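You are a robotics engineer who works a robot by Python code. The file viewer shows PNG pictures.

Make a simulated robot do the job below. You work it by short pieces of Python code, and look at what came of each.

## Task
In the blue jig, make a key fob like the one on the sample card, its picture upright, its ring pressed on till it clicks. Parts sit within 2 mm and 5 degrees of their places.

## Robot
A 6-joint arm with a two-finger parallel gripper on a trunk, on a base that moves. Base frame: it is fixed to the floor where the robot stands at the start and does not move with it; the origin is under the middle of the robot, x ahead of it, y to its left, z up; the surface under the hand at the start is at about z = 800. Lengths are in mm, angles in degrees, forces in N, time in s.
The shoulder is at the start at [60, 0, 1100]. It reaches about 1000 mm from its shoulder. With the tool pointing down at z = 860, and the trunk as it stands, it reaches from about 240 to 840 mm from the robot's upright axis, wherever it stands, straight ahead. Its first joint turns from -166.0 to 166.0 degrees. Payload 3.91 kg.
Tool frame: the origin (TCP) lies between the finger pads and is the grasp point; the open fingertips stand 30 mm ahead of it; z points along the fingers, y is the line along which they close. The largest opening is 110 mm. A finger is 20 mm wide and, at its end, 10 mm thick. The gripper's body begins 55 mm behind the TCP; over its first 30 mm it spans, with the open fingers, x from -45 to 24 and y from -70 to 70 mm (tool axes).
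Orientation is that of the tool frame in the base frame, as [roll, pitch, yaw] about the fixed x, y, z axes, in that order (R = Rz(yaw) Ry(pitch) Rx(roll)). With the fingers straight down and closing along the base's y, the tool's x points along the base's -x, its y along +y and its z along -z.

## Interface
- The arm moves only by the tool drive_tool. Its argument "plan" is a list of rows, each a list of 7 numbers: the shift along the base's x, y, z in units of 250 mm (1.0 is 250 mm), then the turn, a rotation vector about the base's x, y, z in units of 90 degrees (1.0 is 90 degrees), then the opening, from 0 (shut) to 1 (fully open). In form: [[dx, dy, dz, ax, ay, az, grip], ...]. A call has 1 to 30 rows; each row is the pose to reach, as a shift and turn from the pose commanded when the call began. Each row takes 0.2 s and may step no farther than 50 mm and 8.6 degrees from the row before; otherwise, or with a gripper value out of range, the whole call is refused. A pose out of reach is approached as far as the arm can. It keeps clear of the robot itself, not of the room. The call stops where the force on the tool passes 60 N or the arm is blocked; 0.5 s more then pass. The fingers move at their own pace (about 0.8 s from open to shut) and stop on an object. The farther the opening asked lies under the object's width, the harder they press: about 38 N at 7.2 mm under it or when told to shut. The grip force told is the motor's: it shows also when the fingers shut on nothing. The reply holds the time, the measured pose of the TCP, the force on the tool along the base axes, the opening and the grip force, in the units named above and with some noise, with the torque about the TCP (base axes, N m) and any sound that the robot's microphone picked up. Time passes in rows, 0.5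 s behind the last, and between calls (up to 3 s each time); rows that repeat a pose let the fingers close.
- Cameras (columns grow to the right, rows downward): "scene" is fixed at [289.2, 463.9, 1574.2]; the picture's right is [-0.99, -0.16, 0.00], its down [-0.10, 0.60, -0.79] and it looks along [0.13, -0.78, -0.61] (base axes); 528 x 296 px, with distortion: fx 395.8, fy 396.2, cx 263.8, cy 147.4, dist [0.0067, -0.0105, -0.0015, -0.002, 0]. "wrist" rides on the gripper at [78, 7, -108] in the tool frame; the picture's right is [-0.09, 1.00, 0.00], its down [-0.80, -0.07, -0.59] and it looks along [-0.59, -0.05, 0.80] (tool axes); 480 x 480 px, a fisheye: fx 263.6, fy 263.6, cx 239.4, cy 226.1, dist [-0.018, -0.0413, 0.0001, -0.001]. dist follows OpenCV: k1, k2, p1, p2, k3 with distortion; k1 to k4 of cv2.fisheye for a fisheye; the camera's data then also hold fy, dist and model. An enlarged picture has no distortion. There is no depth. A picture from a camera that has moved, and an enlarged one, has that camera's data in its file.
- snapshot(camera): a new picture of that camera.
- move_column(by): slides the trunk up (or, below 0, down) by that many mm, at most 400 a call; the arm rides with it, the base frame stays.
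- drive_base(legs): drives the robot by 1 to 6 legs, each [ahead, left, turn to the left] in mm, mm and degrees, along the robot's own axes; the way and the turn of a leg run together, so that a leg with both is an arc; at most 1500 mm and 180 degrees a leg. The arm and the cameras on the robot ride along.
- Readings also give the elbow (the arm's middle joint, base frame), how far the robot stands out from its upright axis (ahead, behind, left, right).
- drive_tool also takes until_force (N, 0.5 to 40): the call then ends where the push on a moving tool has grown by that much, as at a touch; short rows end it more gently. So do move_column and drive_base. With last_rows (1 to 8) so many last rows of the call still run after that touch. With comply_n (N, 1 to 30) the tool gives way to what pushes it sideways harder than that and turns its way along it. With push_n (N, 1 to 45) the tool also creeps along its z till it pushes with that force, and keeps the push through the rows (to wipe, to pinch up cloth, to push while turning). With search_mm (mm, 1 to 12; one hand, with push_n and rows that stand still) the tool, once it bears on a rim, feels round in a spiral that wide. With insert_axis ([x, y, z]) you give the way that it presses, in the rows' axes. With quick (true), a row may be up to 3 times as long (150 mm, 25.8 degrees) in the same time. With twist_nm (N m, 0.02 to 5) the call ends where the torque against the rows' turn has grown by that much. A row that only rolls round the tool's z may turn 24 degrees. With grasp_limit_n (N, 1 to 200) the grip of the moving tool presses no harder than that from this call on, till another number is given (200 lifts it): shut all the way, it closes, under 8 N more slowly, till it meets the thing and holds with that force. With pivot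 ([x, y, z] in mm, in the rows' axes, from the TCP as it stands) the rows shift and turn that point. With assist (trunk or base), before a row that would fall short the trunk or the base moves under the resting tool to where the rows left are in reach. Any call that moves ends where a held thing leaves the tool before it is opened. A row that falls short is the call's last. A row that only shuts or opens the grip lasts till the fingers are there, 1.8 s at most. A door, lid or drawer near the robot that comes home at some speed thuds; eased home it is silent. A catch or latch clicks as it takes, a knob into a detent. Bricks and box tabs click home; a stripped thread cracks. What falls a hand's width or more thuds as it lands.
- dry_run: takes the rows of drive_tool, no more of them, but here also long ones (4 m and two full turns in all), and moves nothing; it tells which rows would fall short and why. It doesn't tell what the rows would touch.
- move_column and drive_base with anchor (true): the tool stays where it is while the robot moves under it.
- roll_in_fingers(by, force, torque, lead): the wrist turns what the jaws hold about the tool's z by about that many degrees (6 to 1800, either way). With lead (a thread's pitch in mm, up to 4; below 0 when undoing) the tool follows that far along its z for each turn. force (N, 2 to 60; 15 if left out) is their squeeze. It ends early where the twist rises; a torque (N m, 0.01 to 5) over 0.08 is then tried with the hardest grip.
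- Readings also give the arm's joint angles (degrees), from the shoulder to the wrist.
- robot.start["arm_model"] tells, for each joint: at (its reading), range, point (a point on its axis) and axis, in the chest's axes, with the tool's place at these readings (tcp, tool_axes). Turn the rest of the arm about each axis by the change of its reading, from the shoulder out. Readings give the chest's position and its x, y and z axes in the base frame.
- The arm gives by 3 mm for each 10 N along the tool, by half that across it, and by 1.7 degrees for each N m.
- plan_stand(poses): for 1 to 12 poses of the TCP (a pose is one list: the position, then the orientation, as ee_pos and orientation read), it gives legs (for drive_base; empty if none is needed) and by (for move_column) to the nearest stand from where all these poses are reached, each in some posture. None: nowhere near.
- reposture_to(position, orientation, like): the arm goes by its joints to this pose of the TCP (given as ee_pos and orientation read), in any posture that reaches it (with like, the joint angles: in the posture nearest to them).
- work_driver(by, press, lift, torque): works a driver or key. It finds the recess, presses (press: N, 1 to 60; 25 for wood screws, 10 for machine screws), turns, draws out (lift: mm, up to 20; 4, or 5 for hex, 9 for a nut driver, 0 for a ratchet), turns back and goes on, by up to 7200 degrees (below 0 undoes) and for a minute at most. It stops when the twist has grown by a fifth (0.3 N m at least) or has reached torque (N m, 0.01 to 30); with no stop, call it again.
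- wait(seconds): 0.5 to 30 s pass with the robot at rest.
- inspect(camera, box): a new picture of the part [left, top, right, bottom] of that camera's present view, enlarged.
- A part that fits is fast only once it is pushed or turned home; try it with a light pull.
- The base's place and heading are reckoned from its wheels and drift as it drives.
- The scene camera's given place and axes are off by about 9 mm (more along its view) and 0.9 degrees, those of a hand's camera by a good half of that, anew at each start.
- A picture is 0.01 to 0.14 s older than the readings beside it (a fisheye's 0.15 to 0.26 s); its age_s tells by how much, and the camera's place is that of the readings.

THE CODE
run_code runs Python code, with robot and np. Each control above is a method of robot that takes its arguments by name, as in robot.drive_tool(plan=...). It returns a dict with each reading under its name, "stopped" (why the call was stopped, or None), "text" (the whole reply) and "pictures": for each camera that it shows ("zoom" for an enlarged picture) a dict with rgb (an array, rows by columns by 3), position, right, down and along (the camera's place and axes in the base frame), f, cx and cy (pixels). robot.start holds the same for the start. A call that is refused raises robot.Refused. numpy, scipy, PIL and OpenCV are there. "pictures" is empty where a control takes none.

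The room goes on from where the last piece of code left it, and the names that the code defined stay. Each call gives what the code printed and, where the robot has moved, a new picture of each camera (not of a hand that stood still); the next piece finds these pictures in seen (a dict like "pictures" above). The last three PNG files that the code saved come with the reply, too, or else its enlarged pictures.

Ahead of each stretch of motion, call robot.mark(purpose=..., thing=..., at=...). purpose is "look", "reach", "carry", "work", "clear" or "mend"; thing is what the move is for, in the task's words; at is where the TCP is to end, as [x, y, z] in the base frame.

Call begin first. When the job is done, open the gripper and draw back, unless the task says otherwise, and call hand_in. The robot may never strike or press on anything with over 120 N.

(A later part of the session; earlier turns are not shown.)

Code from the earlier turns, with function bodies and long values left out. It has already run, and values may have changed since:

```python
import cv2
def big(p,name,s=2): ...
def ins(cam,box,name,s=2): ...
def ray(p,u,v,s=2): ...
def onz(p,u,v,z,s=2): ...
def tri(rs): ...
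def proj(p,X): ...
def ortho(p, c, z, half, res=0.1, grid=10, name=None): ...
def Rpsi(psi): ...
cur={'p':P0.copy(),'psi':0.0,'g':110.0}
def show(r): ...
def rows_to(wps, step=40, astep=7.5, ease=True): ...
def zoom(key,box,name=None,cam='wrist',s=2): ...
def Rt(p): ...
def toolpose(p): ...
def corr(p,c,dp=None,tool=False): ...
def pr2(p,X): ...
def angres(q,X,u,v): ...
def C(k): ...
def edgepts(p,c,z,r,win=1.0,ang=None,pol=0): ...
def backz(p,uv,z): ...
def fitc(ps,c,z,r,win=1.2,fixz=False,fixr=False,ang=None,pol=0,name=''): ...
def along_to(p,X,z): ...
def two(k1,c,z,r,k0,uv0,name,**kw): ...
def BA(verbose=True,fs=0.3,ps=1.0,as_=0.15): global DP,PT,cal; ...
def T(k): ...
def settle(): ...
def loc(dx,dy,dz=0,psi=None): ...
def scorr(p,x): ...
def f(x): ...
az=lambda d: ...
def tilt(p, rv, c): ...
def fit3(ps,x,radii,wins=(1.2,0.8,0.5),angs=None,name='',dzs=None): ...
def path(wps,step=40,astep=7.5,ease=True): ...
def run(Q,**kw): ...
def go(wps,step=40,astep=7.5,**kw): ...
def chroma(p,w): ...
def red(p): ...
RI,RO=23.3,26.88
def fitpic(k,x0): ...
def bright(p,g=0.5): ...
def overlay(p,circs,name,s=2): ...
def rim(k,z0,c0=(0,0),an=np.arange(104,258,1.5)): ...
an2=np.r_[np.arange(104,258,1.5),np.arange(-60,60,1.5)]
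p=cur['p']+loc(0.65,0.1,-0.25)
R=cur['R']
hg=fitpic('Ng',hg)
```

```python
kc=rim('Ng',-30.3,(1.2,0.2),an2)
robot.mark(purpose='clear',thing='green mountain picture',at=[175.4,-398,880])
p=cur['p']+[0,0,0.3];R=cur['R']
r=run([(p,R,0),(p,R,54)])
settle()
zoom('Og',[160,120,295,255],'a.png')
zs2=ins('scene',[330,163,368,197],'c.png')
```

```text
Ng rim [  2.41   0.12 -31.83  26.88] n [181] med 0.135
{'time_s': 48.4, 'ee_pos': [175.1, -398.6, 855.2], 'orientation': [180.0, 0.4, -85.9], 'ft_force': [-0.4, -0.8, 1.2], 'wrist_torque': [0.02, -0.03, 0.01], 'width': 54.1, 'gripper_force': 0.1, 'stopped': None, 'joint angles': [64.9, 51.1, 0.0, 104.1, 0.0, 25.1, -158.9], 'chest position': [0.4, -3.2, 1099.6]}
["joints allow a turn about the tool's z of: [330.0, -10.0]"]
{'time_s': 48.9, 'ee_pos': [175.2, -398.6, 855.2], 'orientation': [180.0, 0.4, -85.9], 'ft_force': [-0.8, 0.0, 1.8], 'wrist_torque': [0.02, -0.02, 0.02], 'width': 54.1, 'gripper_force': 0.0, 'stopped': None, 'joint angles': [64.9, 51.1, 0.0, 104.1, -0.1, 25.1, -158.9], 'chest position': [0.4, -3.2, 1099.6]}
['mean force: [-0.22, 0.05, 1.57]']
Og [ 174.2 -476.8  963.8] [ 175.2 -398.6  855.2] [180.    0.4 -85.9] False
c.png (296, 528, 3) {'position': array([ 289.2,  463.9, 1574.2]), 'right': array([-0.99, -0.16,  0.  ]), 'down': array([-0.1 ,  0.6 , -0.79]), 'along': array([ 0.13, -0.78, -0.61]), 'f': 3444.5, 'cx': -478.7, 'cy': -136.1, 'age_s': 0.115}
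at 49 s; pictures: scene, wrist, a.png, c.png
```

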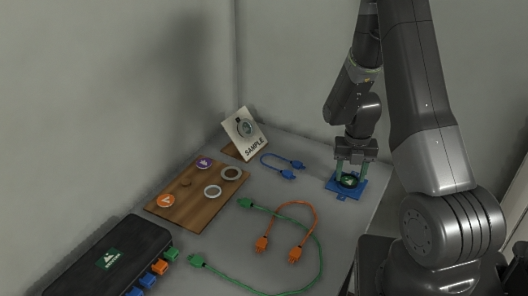

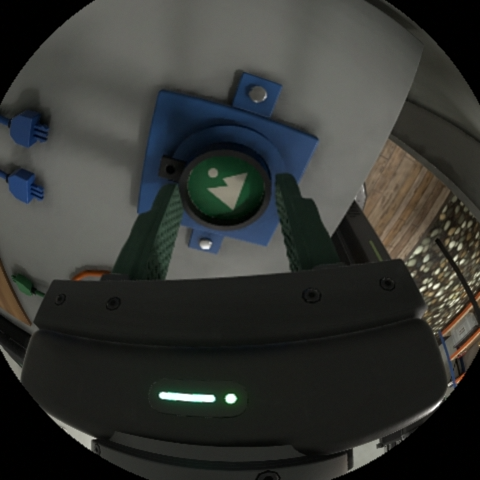

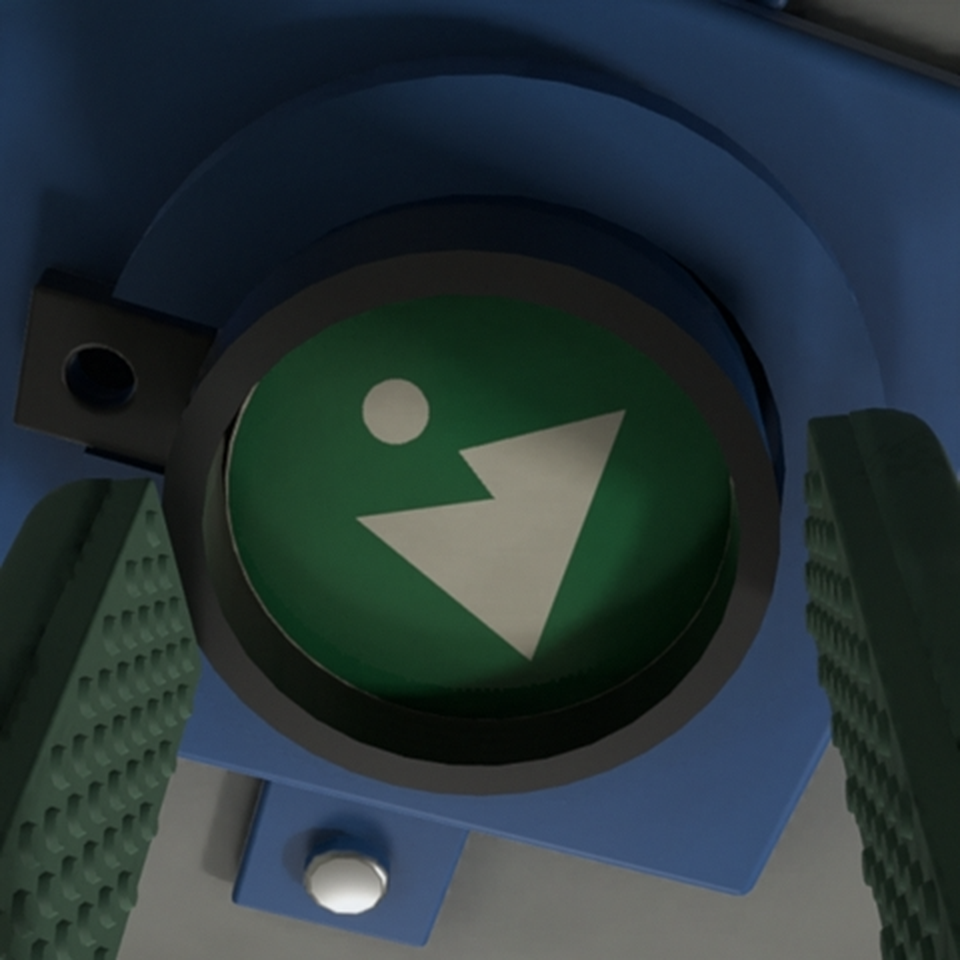

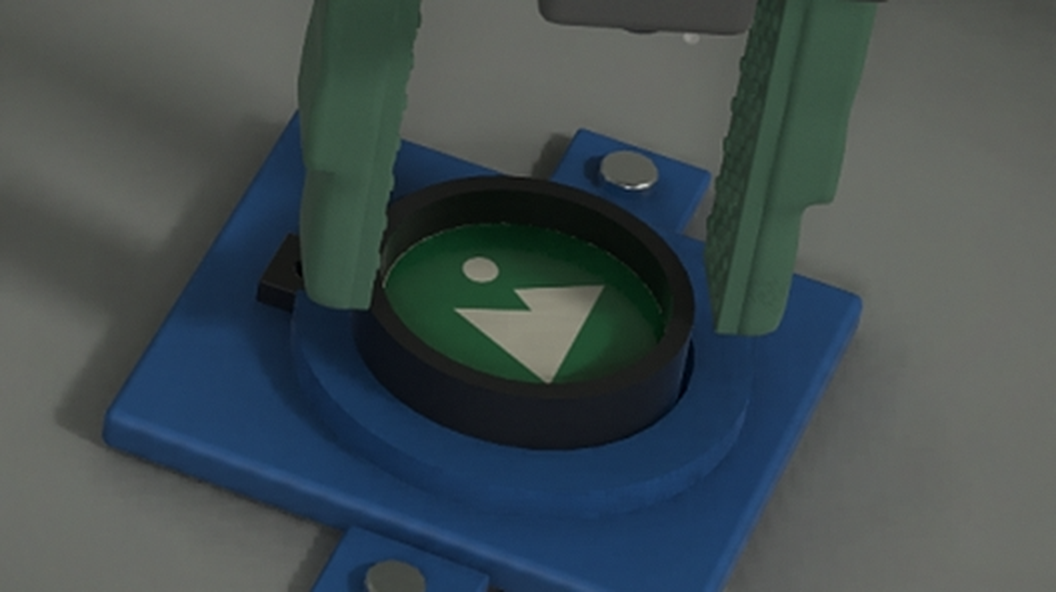

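```python
kc=fit3([bright(T('Og'))],[0.6,-1.6,-30.5,0,0],[RI,RO],name='case')
q=tilt(T('Ng'),hg[3:],hg);M=np.array([onz(q,*a,0) for a in [(403,461),(360,570),(646,460),(544,717)]])
for z in (-38,-39,-40):
    N=np.array([onz(T('Og'),*a,z) for a in [(395,411),(355,518),(626,409),(531,661)]])
    print(z,np.linalg.norm(N-N.mean(0))/np.linalg.norm(M-M.mean(0)),(N-M).mean(0),az(N[2]-N[3])+90)
print('tab',az(onz(T('Og'),100,377,kc[2]-12.3)-kc[:3])+360)
a=fitc([bright(T('Og'))],kc,kc[2]-10,27.55,win=1.5,fixz=True,fixr=True,ang=np.arange(105,200,1.5),pol=1,name='nest')
# lens
def bl(p): return chroma(p,[0,0,1])
for k,an in [('1lens',np.arange(-140,10,2)),('3lens',np.arange(-140,10,2)),('0C',np.arange(-150,0,2))]:
    fitc([bl(C(k))],(543.5,-288),824,22.8,win=2,fixz=True,ang=an,pol=-1,name=k+' top')
    fitc([bl(C(k))],(543.5,-288),819.5,22.8,win=2,fixz=True,ang=an+180,pol=-1,name=k+' bot')
_=ortho(C('Dlens'),(543.5,-288),824,30,0.07,5,'a.png');_=ortho(C('3lens'),(543.5,-288),824,30,0.07,5,'b.png')
zl=ins('scene',[198,180,228,204],'c.png')
```

```text
case [ -0.25  -1.61 -29.68  -0.28   0.48] [120, 120] 0.03
-38 1.003286045366358 [  0.44  -1.31 -38.  ] 246.51012119104888
-39 1.010437069885842 [  0.96  -1.41 -39.  ] 246.51012119104888
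-40 1.0175880944053264 [  1.47  -1.51 -40.  ] 246.51012119104888
tab 246.58542725038558
nest [ -0.58  -0.64 -39.68  27.55] n [64] med 0.057
1lens top [ 544.23 -287.46  824.     23.15] n [75] med 0.025
1lens bot [ 544.11 -287.22  819.5    23.1 ] n [75] med 0.028
3lens top [ 544.87 -288.88  824.     23.33] n [75] med 0.028
3lens bot [ 544.56 -288.3   819.5    23.25] n [75] med 0.027
0C top [ 544.38 -288.13  824.     23.15] n [75] med 0.03
0C bot [ 544.11 -287.22  819.5    23.12] n [75] med 0.029
c.png (296, 528, 3) {'position': array([ 289.2,  463.9, 1574.2]), 'right': array([-0.99, -0.16,  0.  ]), 'down': array([-0.1 ,  0.6 , -0.79]), 'along': array([ 0.13, -0.78, -0.61]), 'f': 4880.6, 'cx': 889.5, 'cy': -401.7, 'age_s': 0.115}
at 49 s; pictures: a.png, b.png, c.png
```

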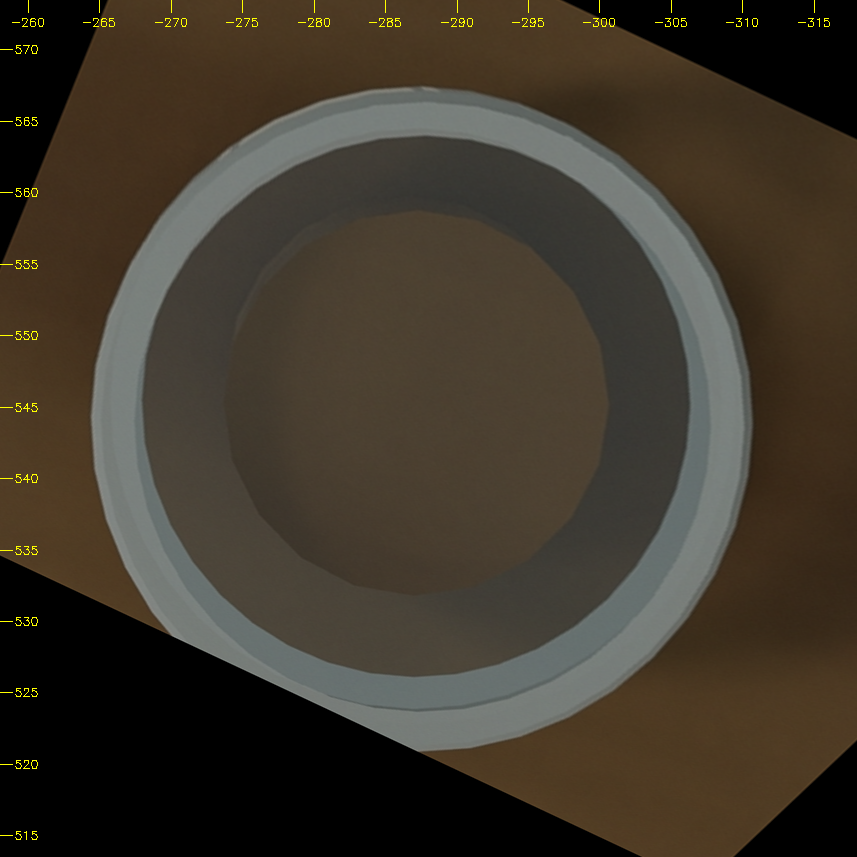

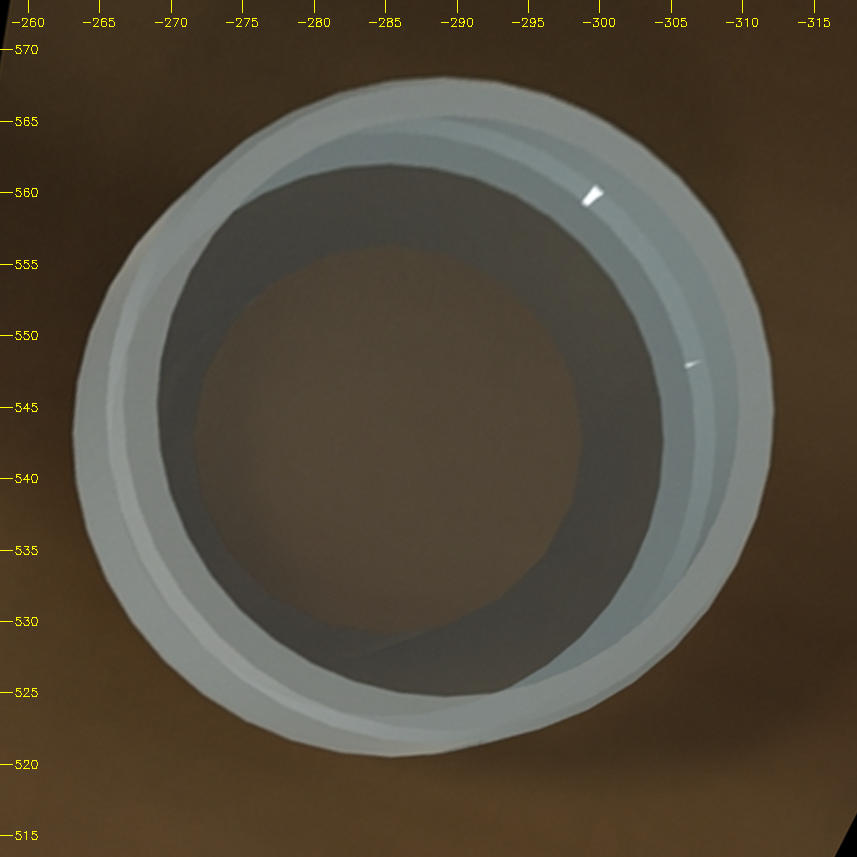

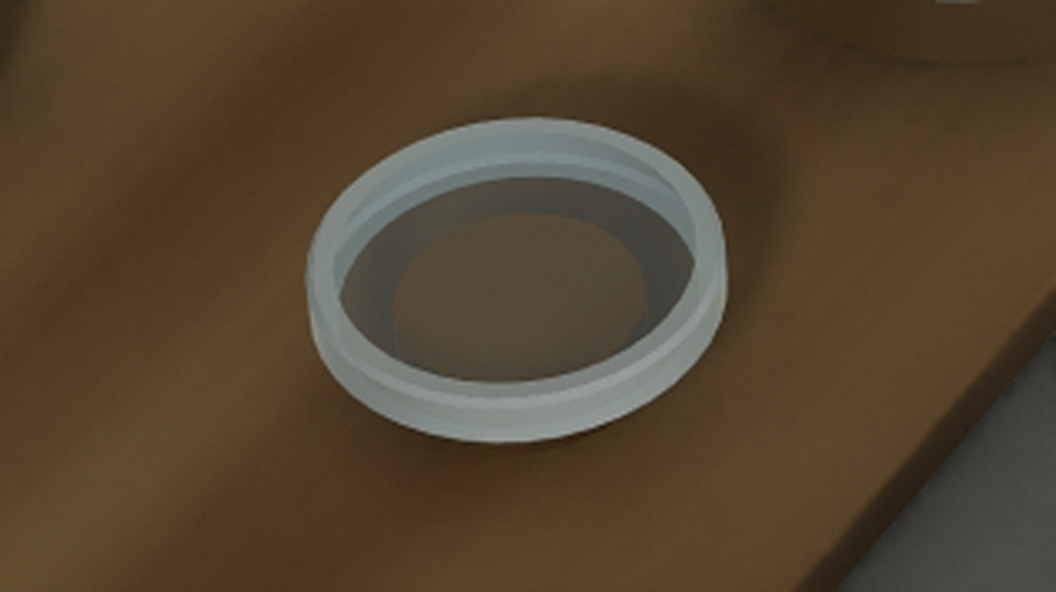

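```python
p=cur['p'].copy();ps=cur['psi']
robot.mark(purpose='reach',thing='clear lens',at=[544.1,-287.4,851.5])
L=np.array([544.1,-287.4,824.7])+[-1.6,0.3,-1.0]
r=go([(p+[0,0,14],ps,60),(p+[20,5,26],ps-6,60),(L+[-20,-5,55],-20,60),(L+[-1,0,42],-20,60),(L+[0,0,28.5],-20,60)],step=28,astep=7.5)
settle()
zoom('Pl',[170,130,290,250],'a.png')
def lens(k,c,zt,win=2):
    a=fitc([bl(T(k))],c,zt,23.1,win=win,fixr=True,ang=np.arange(-85,62,1.5),pol=-1,name=k+' top')
    b=fitc([bl(T(k))],a,a[2]-5,23.1,win=1.2,fixr=True,ang=np.arange(100,245,1.5),pol=-1,name=k+' bot');return a,b
a,b=lens('Pl',(0,0),-28.5)
_=ortho(T('Pl'),a,a[2],30,0.07,5,'b.png')
```

```text
{'time_s': 53.9, 'ee_pos': [541.9, -285.4, 852.1], 'orientation': [179.9, 0.2, 160.3], 'ft_force': [0.0, 0.1, 0.1], 'wrist_torque': [0.01, -0.02, -0.02], 'width': 59.7, 'gripper_force': 0.0, 'stopped': None, 'joint angles': [24.0, 60.2, 0.0, 77.1, 0.1, 42.5, -4.4], 'chest position': [0.9, -1.6, 1099.1]}
["joints allow a turn about the tool's z of: [170.0, -160.0]"]
{'time_s': 54.4, 'ee_pos': [541.9, -285.4, 852.1], 'orientation': [179.9, 0.2, 160.3], 'ft_force': [0.2, 0.4, -0.8], 'wrist_torque': [0.01, -0.03, 0.01], 'width': 59.7, 'gripper_force': 0.1, 'stopped': None, 'joint angles': [24.0, 60.2, 0.0, 77.1, 0.1, 42.5, -4.4], 'chest position': [1.0, -1.6, 1099.1]}
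['mean force: [-0.16, 0.23, 0.3]']
Pl [ 472.5 -254.1  960.8] [ 541.9 -285.4  852.1] [179.9   0.2 160.3] False
Pl top [  0.69  -0.88 -27.78  23.1 ] n [98] med 0.028
Pl bot [  0.58  -0.81 -32.53  23.1 ] n [97] med 0.027
at 54 s; pictures: scene, wrist, a.png, b.png
```

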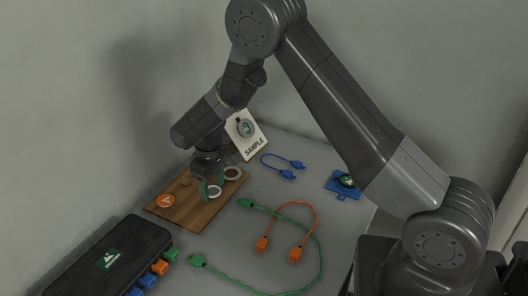

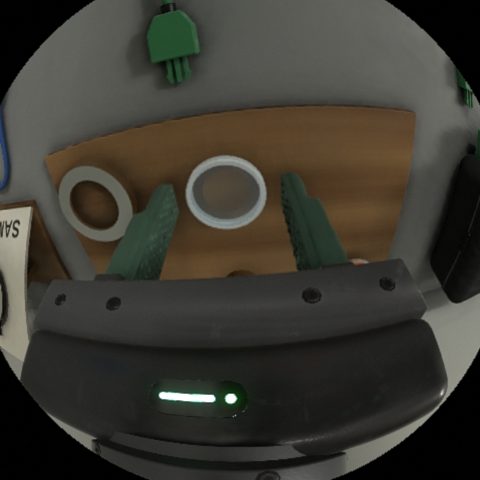

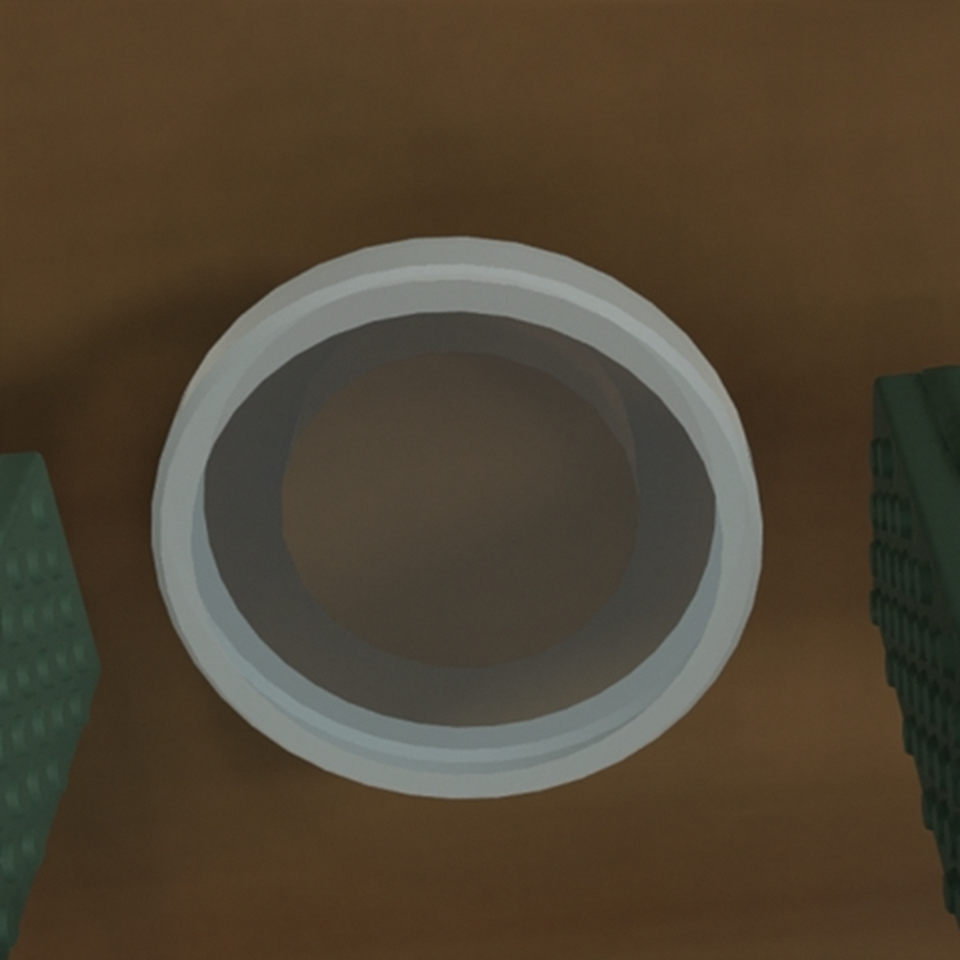

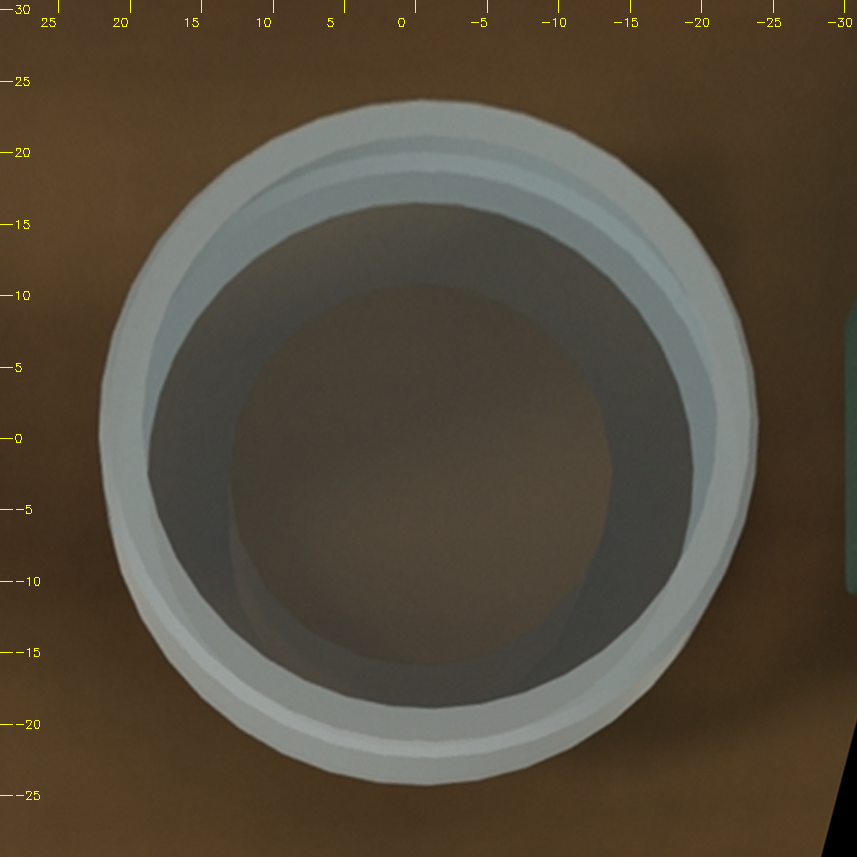

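```python
zoom('Pring',[48,155,144,251])
p=cur['p']+loc(0.5,-0.75,-0.8);R=cur['R']
r=run([(p,R,52),(p,R,0)],grasp_limit_n=12)
zoom('Ql',[170,130,290,250]);a,b=lens('Ql',(0,0),-27,1.5)
if 43<r['width']<47:
    robot.mark(purpose='carry',thing='clear lens',at=[176,-397.4,855.5])
    r=run([(cur['p']+[0,0,d],cur['R'],0) for d in (1.5,4,8)])
    zoom('Rl',[170,130,290,250],'a.png');a,b=lens('Rl',a,a[2],1)
```

```text
Pring [ 472.5 -254.1  960.8] [ 541.9 -285.4  852.1] [179.9   0.2 160.3] False
{'time_s': 56.2, 'ee_pos': [541.2, -287.6, 851.8], 'orientation': [179.8, 0.2, 159.9], 'ft_force': [0.2, 1.4, 0.6], 'wrist_torque': [-0.02, 0.02, 0.0], 'width': 44.8, 'gripper_force': 10.9, 'stopped': None, 'joint angles': [24.2, 60.2, 0.0, 77.1, 0.3, 42.4, -4.3], 'chest position': [0.9, -1.6, 1099.1]}
["joints allow a turn about the tool's z of: [170.0, -160.0]"]
Ql [ 471.6 -253.8  959.7] [ 541.2 -287.6  851.8] [179.8   0.2 159.9] False
Ql top [  0.45   0.18 -27.89  23.1 ] n [98] med 0.028
Ql bot [  0.25   0.19 -32.67  23.1 ] n [97] med 0.028
{'time_s': 57.0, 'ee_pos': [542.3, -288.6, 860.0], 'orientation': [179.8, 0.3, 159.9], 'ft_force': [-0.4, 0.8, 0.3], 'wrist_torque': [-0.02, 0.06, 0.0], 'width': 44.8, 'gripper_force': 11.0, 'stopped': None, 'joint angles': [24.3, 59.4, 0.0, 77.2, 0.3, 43.0, -4.4], 'chest position': [0.9, -1.6, 1099.1]}
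["joints allow a turn about the tool's z of: [170.0, -160.0]"]
Rl [ 472.  -255.4  968.3] [ 542.3 -288.6  860. ] [179.8   0.3 159.9] False
Rl top [  0.4    0.19 -27.83  23.1 ] n [98] med 0.028
Rl bot [  0.24   0.19 -32.66  23.1 ] n [97] med 0.027
at 57 s; pictures: scene, wrist, a.png
```

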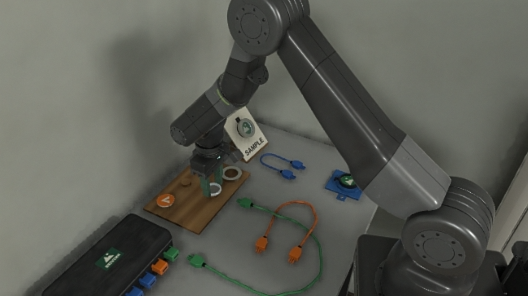

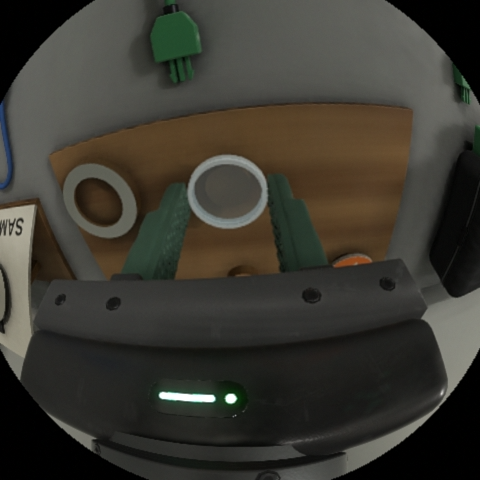

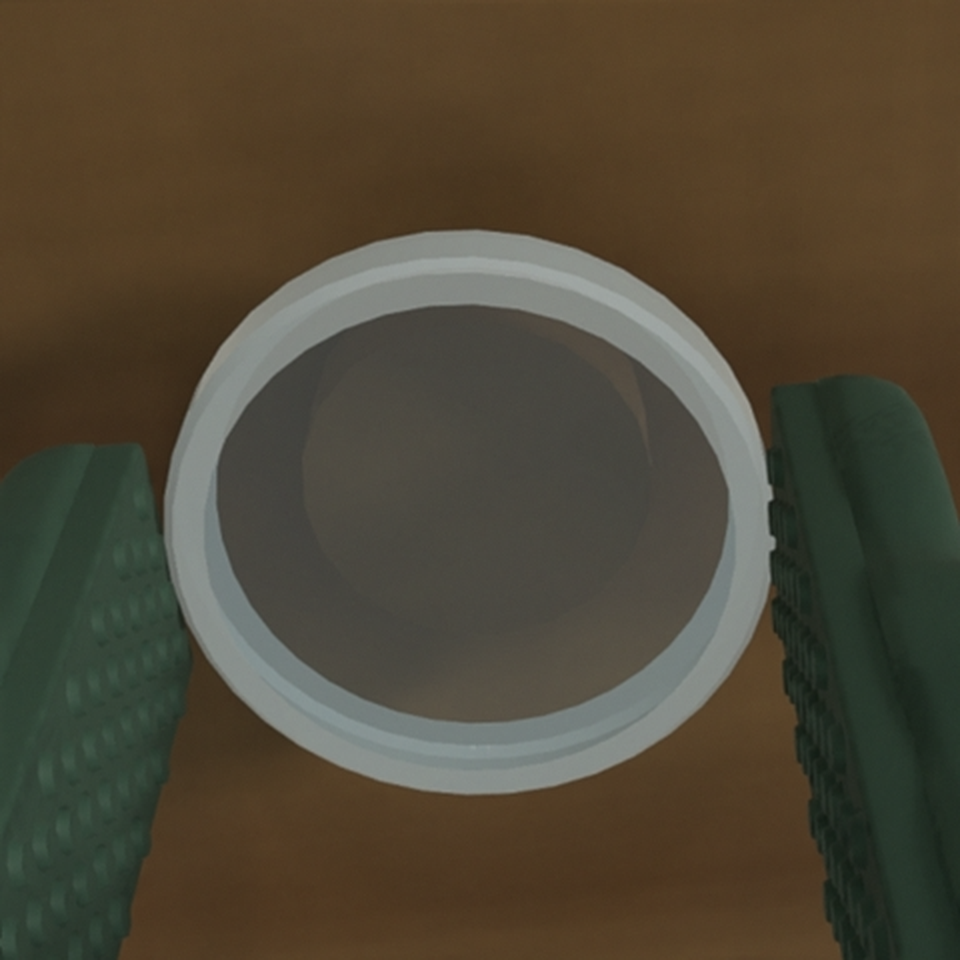

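```python
hl=b.copy();psi=-50
Kc=np.array([174.9,-397.1,824.6]);pt=Kc+loc(-0.25,-0.19,35.8,psi)
p=cur['p'].copy()
r=go([(p+[-15,-5,12],-21,0),(pt+[25,7,11],psi+2,0),(pt+[3,1,7],psi,0),(pt,psi,0)],step=26,astep=6.5)
settle()
zoom('Sl',[160,120,295,255],'a.png')
zoom('Sr',[182,135,274,227]);kc=rim('Sl',-35.5,(0,0));kc=rim('Sr',kc[2],kc)
overlay(bright(T('Sl')),[(kc,kc[2],RO,(255,0,0)),(kc,kc[2],RI,(255,255,0)),(hl,hl[2],23.1,(0,0,255))],'b.png')
zs2=ins('scene',[330,163,368,197],'c.png')
```

```text
{'time_s': 61.5, 'ee_pos': [173.2, -398.3, 860.1], 'orientation': [-179.9, 0.0, 130.1], 'ft_force': [-0.7, 0.4, -0.9], 'wrist_torque': [0.0, -0.03, -0.01], 'width': 44.8, 'gripper_force': 11.4, 'stopped': None, 'joint angles': [64.9, 50.2, 0.0, 104.7, -0.1, 25.0, -15.0], 'chest position': [0.1, -1.1, 1099.0]}
["joints allow a turn about the tool's z of: [180.0, -150.0]"]
{'time_s': 62.0, 'ee_pos': [173.2, -398.3, 860.1], 'orientation': [-179.9, 0.0, 130.1], 'ft_force': [0.3, -0.8, -0.6], 'wrist_torque': [0.0, 0.01, -0.02], 'width': 44.8, 'gripper_force': 10.9, 'stopped': None, 'joint angles': [64.9, 50.2, 0.0, 104.7, -0.1, 25.0, -15.0], 'chest position': [0.1, -1.1, 1099.0]}
['mean force: [-0.11, -0.05, 0.38]']
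Sl [ 129.2 -332.5  968.5] [ 173.2 -398.3  860.1] [-179.9    0.   130.1] False
Sr [ 129.2 -332.5  968.5] [ 173.2 -398.3  860.1] [-179.9    0.   130.1] False
Sl rim [  0.11   0.31 -34.87  26.88] n [86] med 0.282
Sr rim [ -0.43   0.56 -32.07  26.88] n [91] med 0.281
c.png (296, 528, 3) {'position': array([ 289.2,  463.9, 1574.2]), 'right': array([-0.99, -0.16,  0.  ]), 'down': array([-0.1 ,  0.6 , -0.79]), 'along': array([ 0.13, -0.78, -0.61]), 'f': 3444.5, 'cx': -478.7, 'cy': -136.1, 'age_s': 0.084}
at 62 s; pictures: scene, wrist, a.png, b.png, c.png
```

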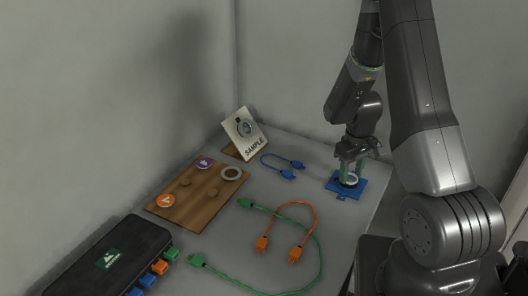

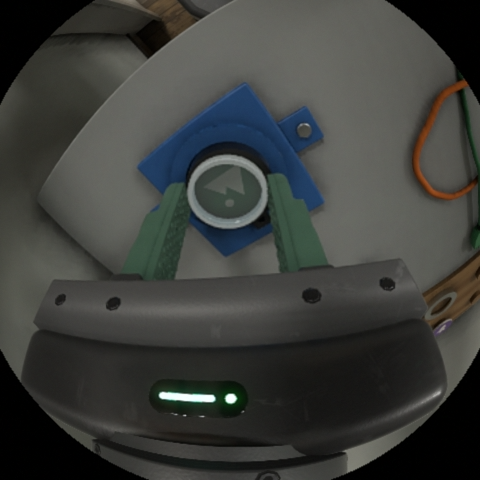

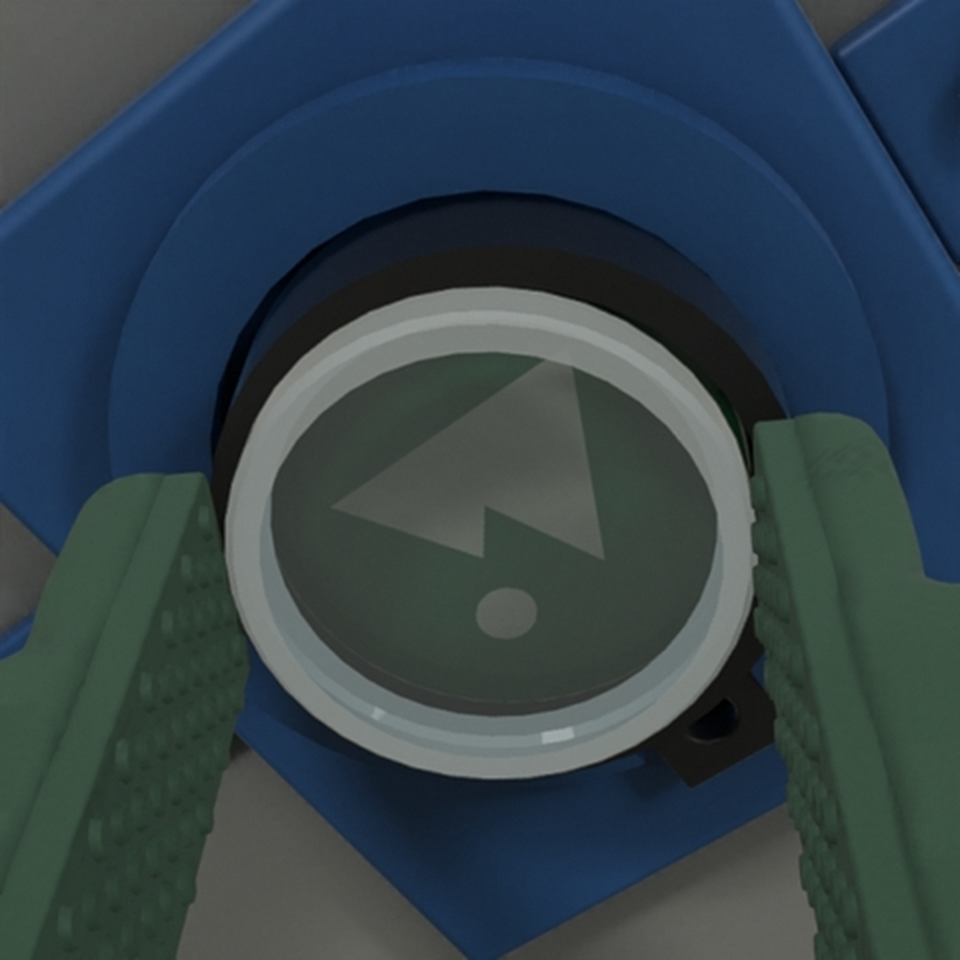

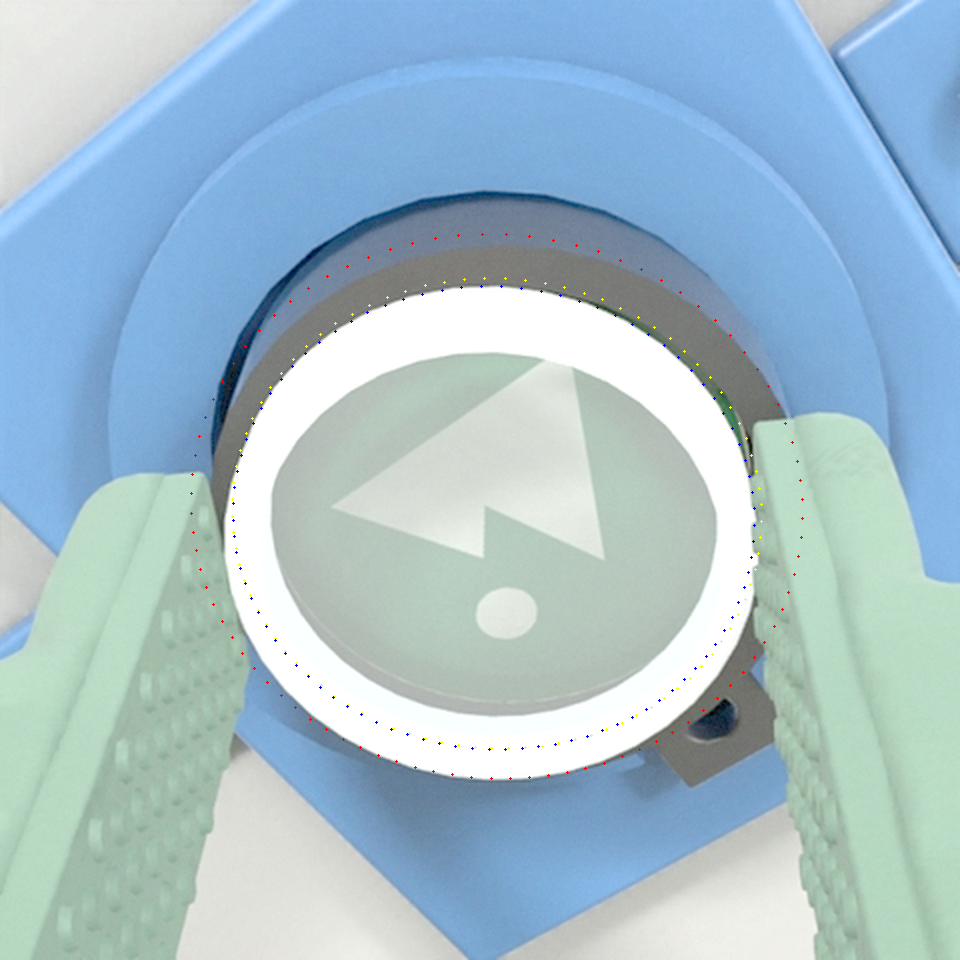

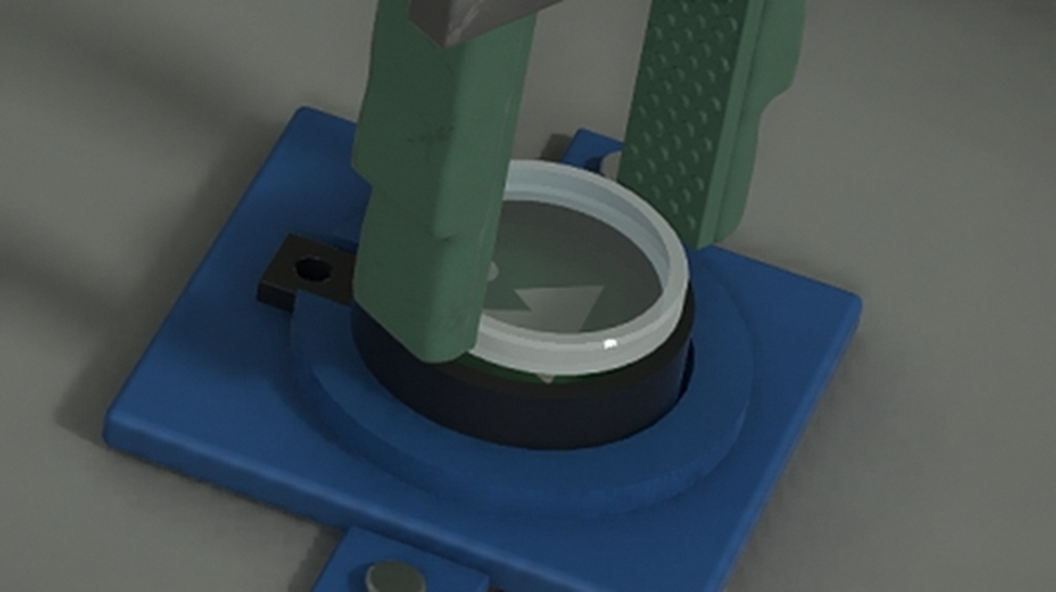

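```python
def blc(p):
    q=dict(p);im=cv2.GaussianBlur(p['rgb'].astype(float),(0,0),0.5);c=np.clip(im[...,2]-im[...,0],-5,14)*8;q['rgb']=np.repeat(c[...,None],3,-1);return q
def rim(k,z0,c0=(0,0),an=np.arange(108,255,1.5),**kw):
    return fitc([blc(T(k))],c0,z0,RO,win=1.5,fixr=True,ang=an,pol=1,name=k+' rim',**kw)
kc=rim('Sl',-35.3,(1.3,1.0),np.r_[np.arange(108,255,1.5),np.arange(8,20,1)]);kc2=rim('Sr',-35.3,(1.3,1.0))
overlay(bright(T('Sl')),[(kc,kc[2],RO,(255,0,0)),(kc,kc[2],RI,(255,255,0)),(hl,hl[2],23.1,(0,0,255))],'b.png')
a=fitc([T('Sl')],(0.7,0),-45,27.55,win=1.2,fixr=True,ang=np.arange(108,255,1.5),pol=1,name='nest')
for z in (-42,-43,-44):
    N=np.array([onz(T('Sl'),*a,z) for a in [(507,613),(605,561),(331,508)]])
    print(z,np.linalg.norm(N-N.mean(0))/np.linalg.norm(M[:3]-M[:3].mean(0)))
```

```text
Sl rim [  1.88   1.23 -35.71  26.88] n [109] med 0.031
Sr rim [  1.77   1.33 -35.29  26.88] n [98] med 0.027
nest [  1.32   0.32 -46.11  27.55] n [96] med 0.031
-42 0.9877455082735462
-43 0.9945906093664769
-44 1.0014357104594072
at 62 s; pictures: b.png
```

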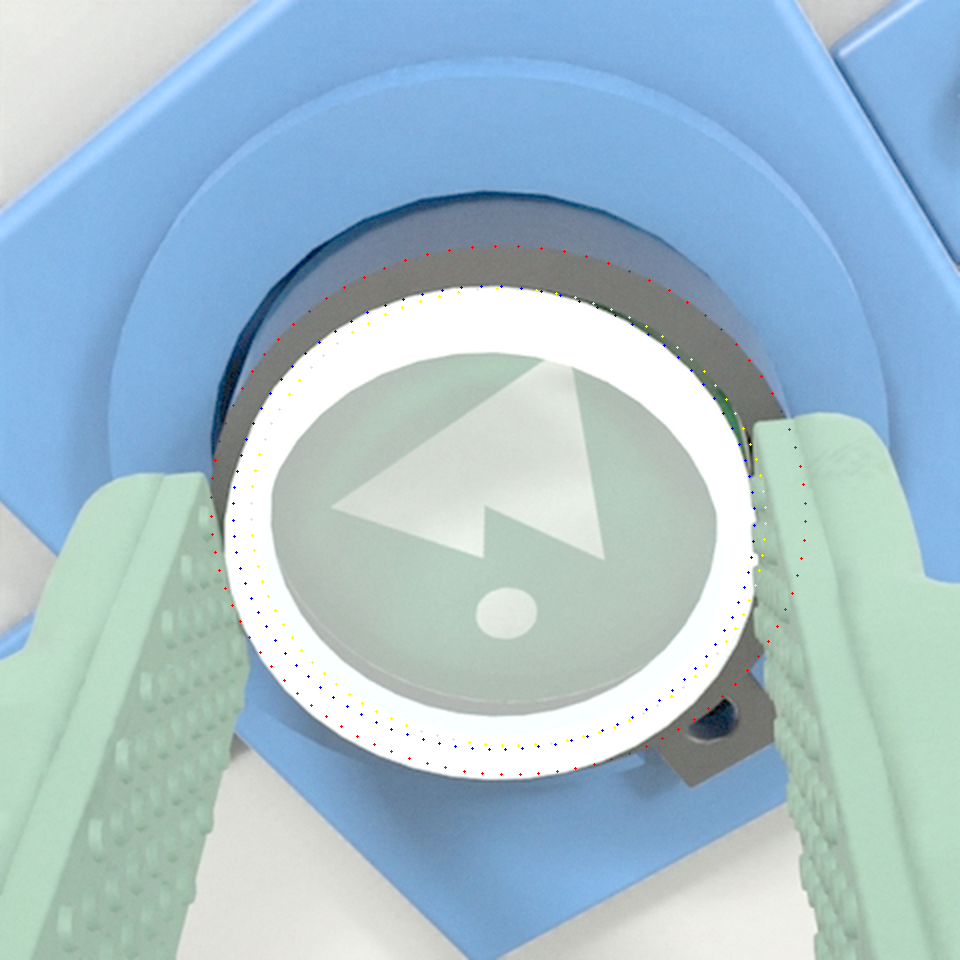

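```python
p=cur['p']+loc(1.5,0.95,0);R=cur['R']
r=run([(p+[0,0,-1],R,0),(p+[0,0,-2],R,0)])
settle()
zoom('Tl',[160,120,295,255],'a.png')
an3=np.r_[np.arange(108,255,1.5),np.arange(-55,18,1.5)]
kc=rim('Tl',-33.7,(0.3,0.2),np.r_[np.arange(108,255,1.5),np.arange(8,20,1)]);kc2=rim('Tl',-33.7,(0.3,0.2))
a=fitc([T('Tl')],(-0.3,-0.7),-44,27.55,win=1.2,fixr=True,ang=np.arange(108,255,1.5),pol=1,name='nest')
overlay(bright(T('Tl')),[(kc,kc[2],RO,(255,0,0)),(kc,kc[2],RI,(255,255,0)),(hl,hl[2],23.1,(0,0,255))],'b.png')
```

```text
{'time_s': 62.5, 'ee_pos': [175.9, -396.8, 858.2], 'orientation': [-179.9, 0.0, 130.1], 'ft_force': [-0.3, -0.1, 0.0], 'wrist_torque': [-0.01, 0.0, 0.0], 'width': 44.8, 'gripper_force': 10.8, 'stopped': None, 'joint angles': [64.6, 50.5, 0.0, 104.5, -0.1, 25.0, -14.7], 'chest position': [0.2, -1.2, 1099.0]}
["joints allow a turn about the tool's z of: [180.0, -150.0]"]
{'time_s': 63.0, 'ee_pos': [175.8, -396.8, 858.3], 'orientation': [-179.9, 0.0, 130.1], 'ft_force': [0.0, -0.3, -0.3], 'wrist_torque': [0.0, -0.01, 0.01], 'width': 44.8, 'gripper_force': 11.2, 'stopped': None, 'joint angles': [64.6, 50.5, 0.0, 104.5, -0.1, 25.0, -14.7], 'chest position': [0.1, -1.1, 1099.0]}
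['mean force: [-0.03, 0.04, 0.18]']
Tl [ 131.7 -334.2  967.7] [ 175.8 -396.8  858.3] [-179.9    0.   130.1] False
Tl rim [ -0.31   0.05 -32.77  26.88] n [110] med 0.066
Tl rim [  0.2   -0.09 -34.46  26.88] n [98] med 0.03
nest [ -0.43  -0.98 -44.67  27.55] n [97] med 0.03
at 63 s; pictures: scene, wrist, a.png, b.png
```

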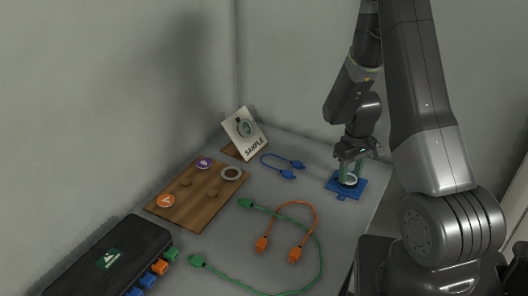

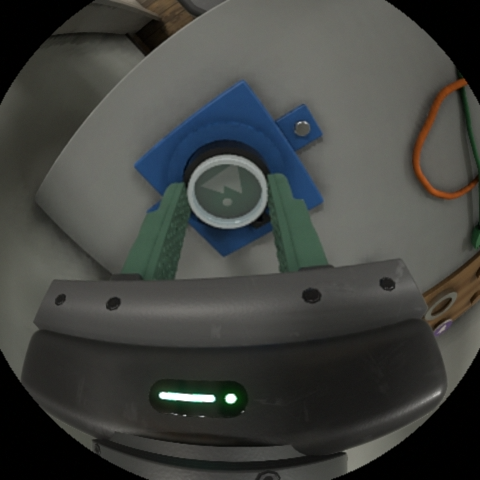

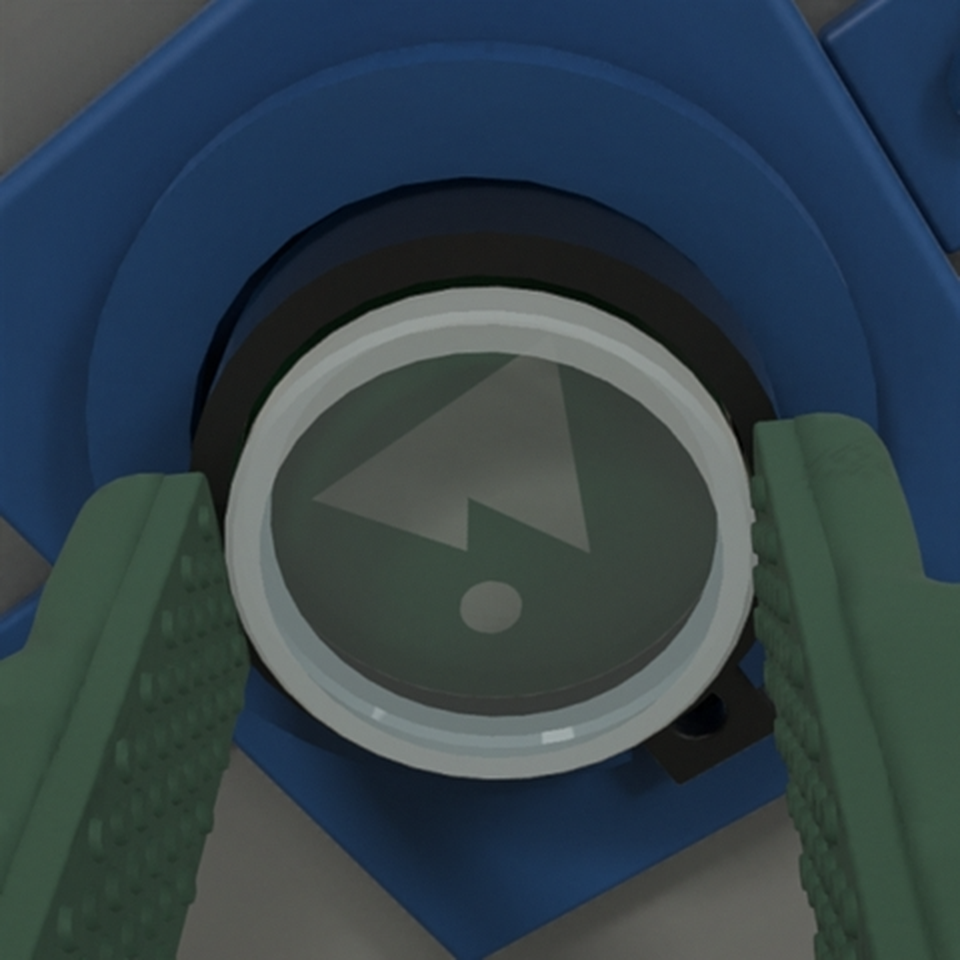

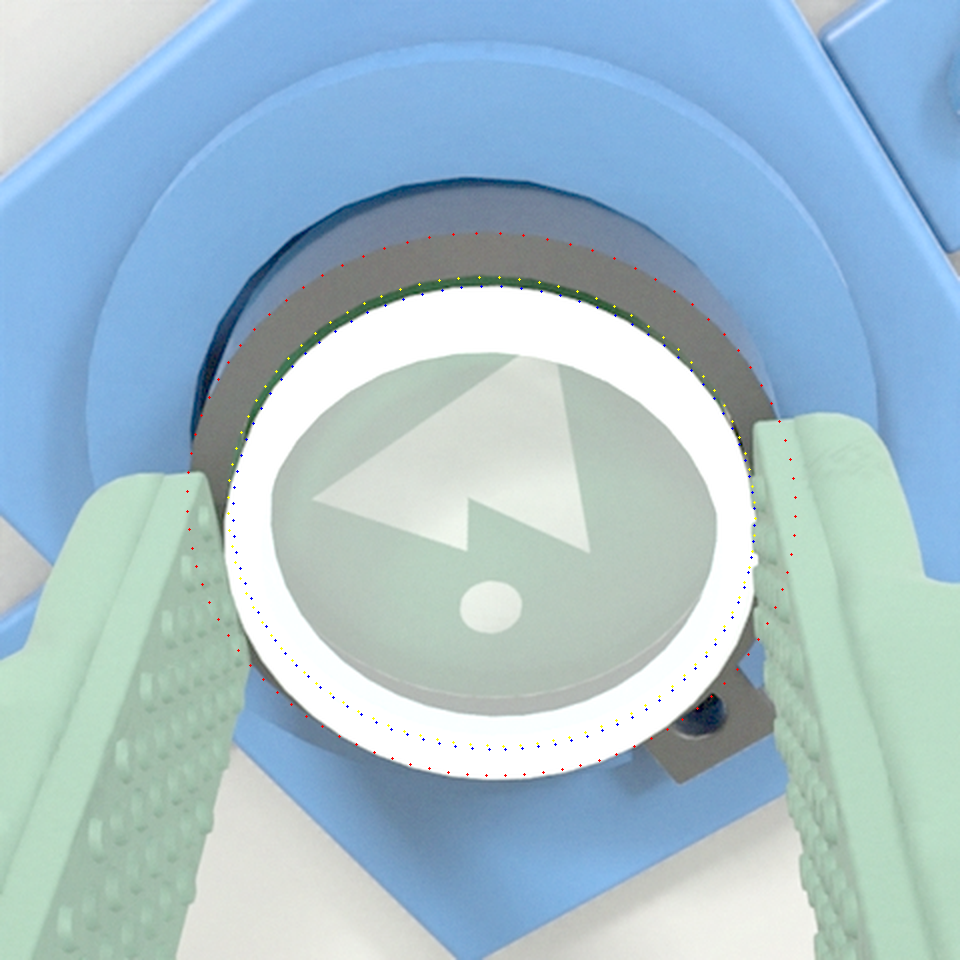

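```python
p=cur['p']+loc(-0.1,-0.15,0);R=cur['R'];pcmd=p.copy();Rcmd=R
r=run([(p+[0,0,-d],R,0) for d in (1,2,2.9,3.4)],until_force=2.5)
settle()
zoom('Ul',[160,120,295,255],'a.png')
kc=rim('Ul',-31,(0.3,0.1))
a=fitc([T('Ul')],(-0.3,-0.7),-41.3,27.55,win=1.2,fixr=True,ang=np.arange(108,255,1.5),pol=1,name='nest')
zs2=ins('scene',[330,163,368,197],'c.png')
```

```text
{'time_s': 64.0, 'ee_pos': [175.9, -399.0, 854.5], 'orientation': [-179.9, 0.0, 130.1], 'ft_force': [-0.2, -0.2, -0.3], 'wrist_torque': [-0.01, 0.03, -0.01], 'width': 44.8, 'gripper_force': 11.2, 'stopped': None, 'joint angles': [64.7, 51.0, 0.0, 104.3, -0.1, 24.7, -14.8], 'chest position': [0.1, -1.1, 1099.0]}
["joints allow a turn about the tool's z of: [180.0, -150.0]"]
{'time_s': 64.5, 'ee_pos': [175.9, -399.0, 854.5], 'orientation': [-179.9, 0.0, 130.1], 'ft_force': [-0.1, -1.1, -0.6], 'wrist_torque': [-0.03, 0.02, 0.0], 'width': 44.8, 'gripper_force': 11.7, 'stopped': None, 'joint angles': [64.7, 51.0, 0.0, 104.3, -0.1, 24.7, -14.8], 'chest position': [0.1, -1.1, 1099.0]}
['mean force: [-0.46, -0.43, 0.15]']
Ul [ 131.5 -333.9  963.5] [ 175.9 -399.   854.5] [-179.9    0.   130.1] False
Ul rim [  0.16   0.06 -31.5   26.88] n [98] med 0.031
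nest [ -1.04  -0.58 -41.63  27.55] n [98] med 0.03
c.png (296, 528, 3) {'position': array([ 289.2,  463.9, 1574.2]), 'right': array([-0.99, -0.16,  0.  ]), 'down': array([-0.1 ,  0.6 , -0.79]), 'along': array([ 0.13, -0.78, -0.61]), 'f': 3444.5, 'cx': -478.7, 'cy': -136.1, 'age_s': 0.127}
at 65 s; pictures: scene, wrist, a.png, c.png
```

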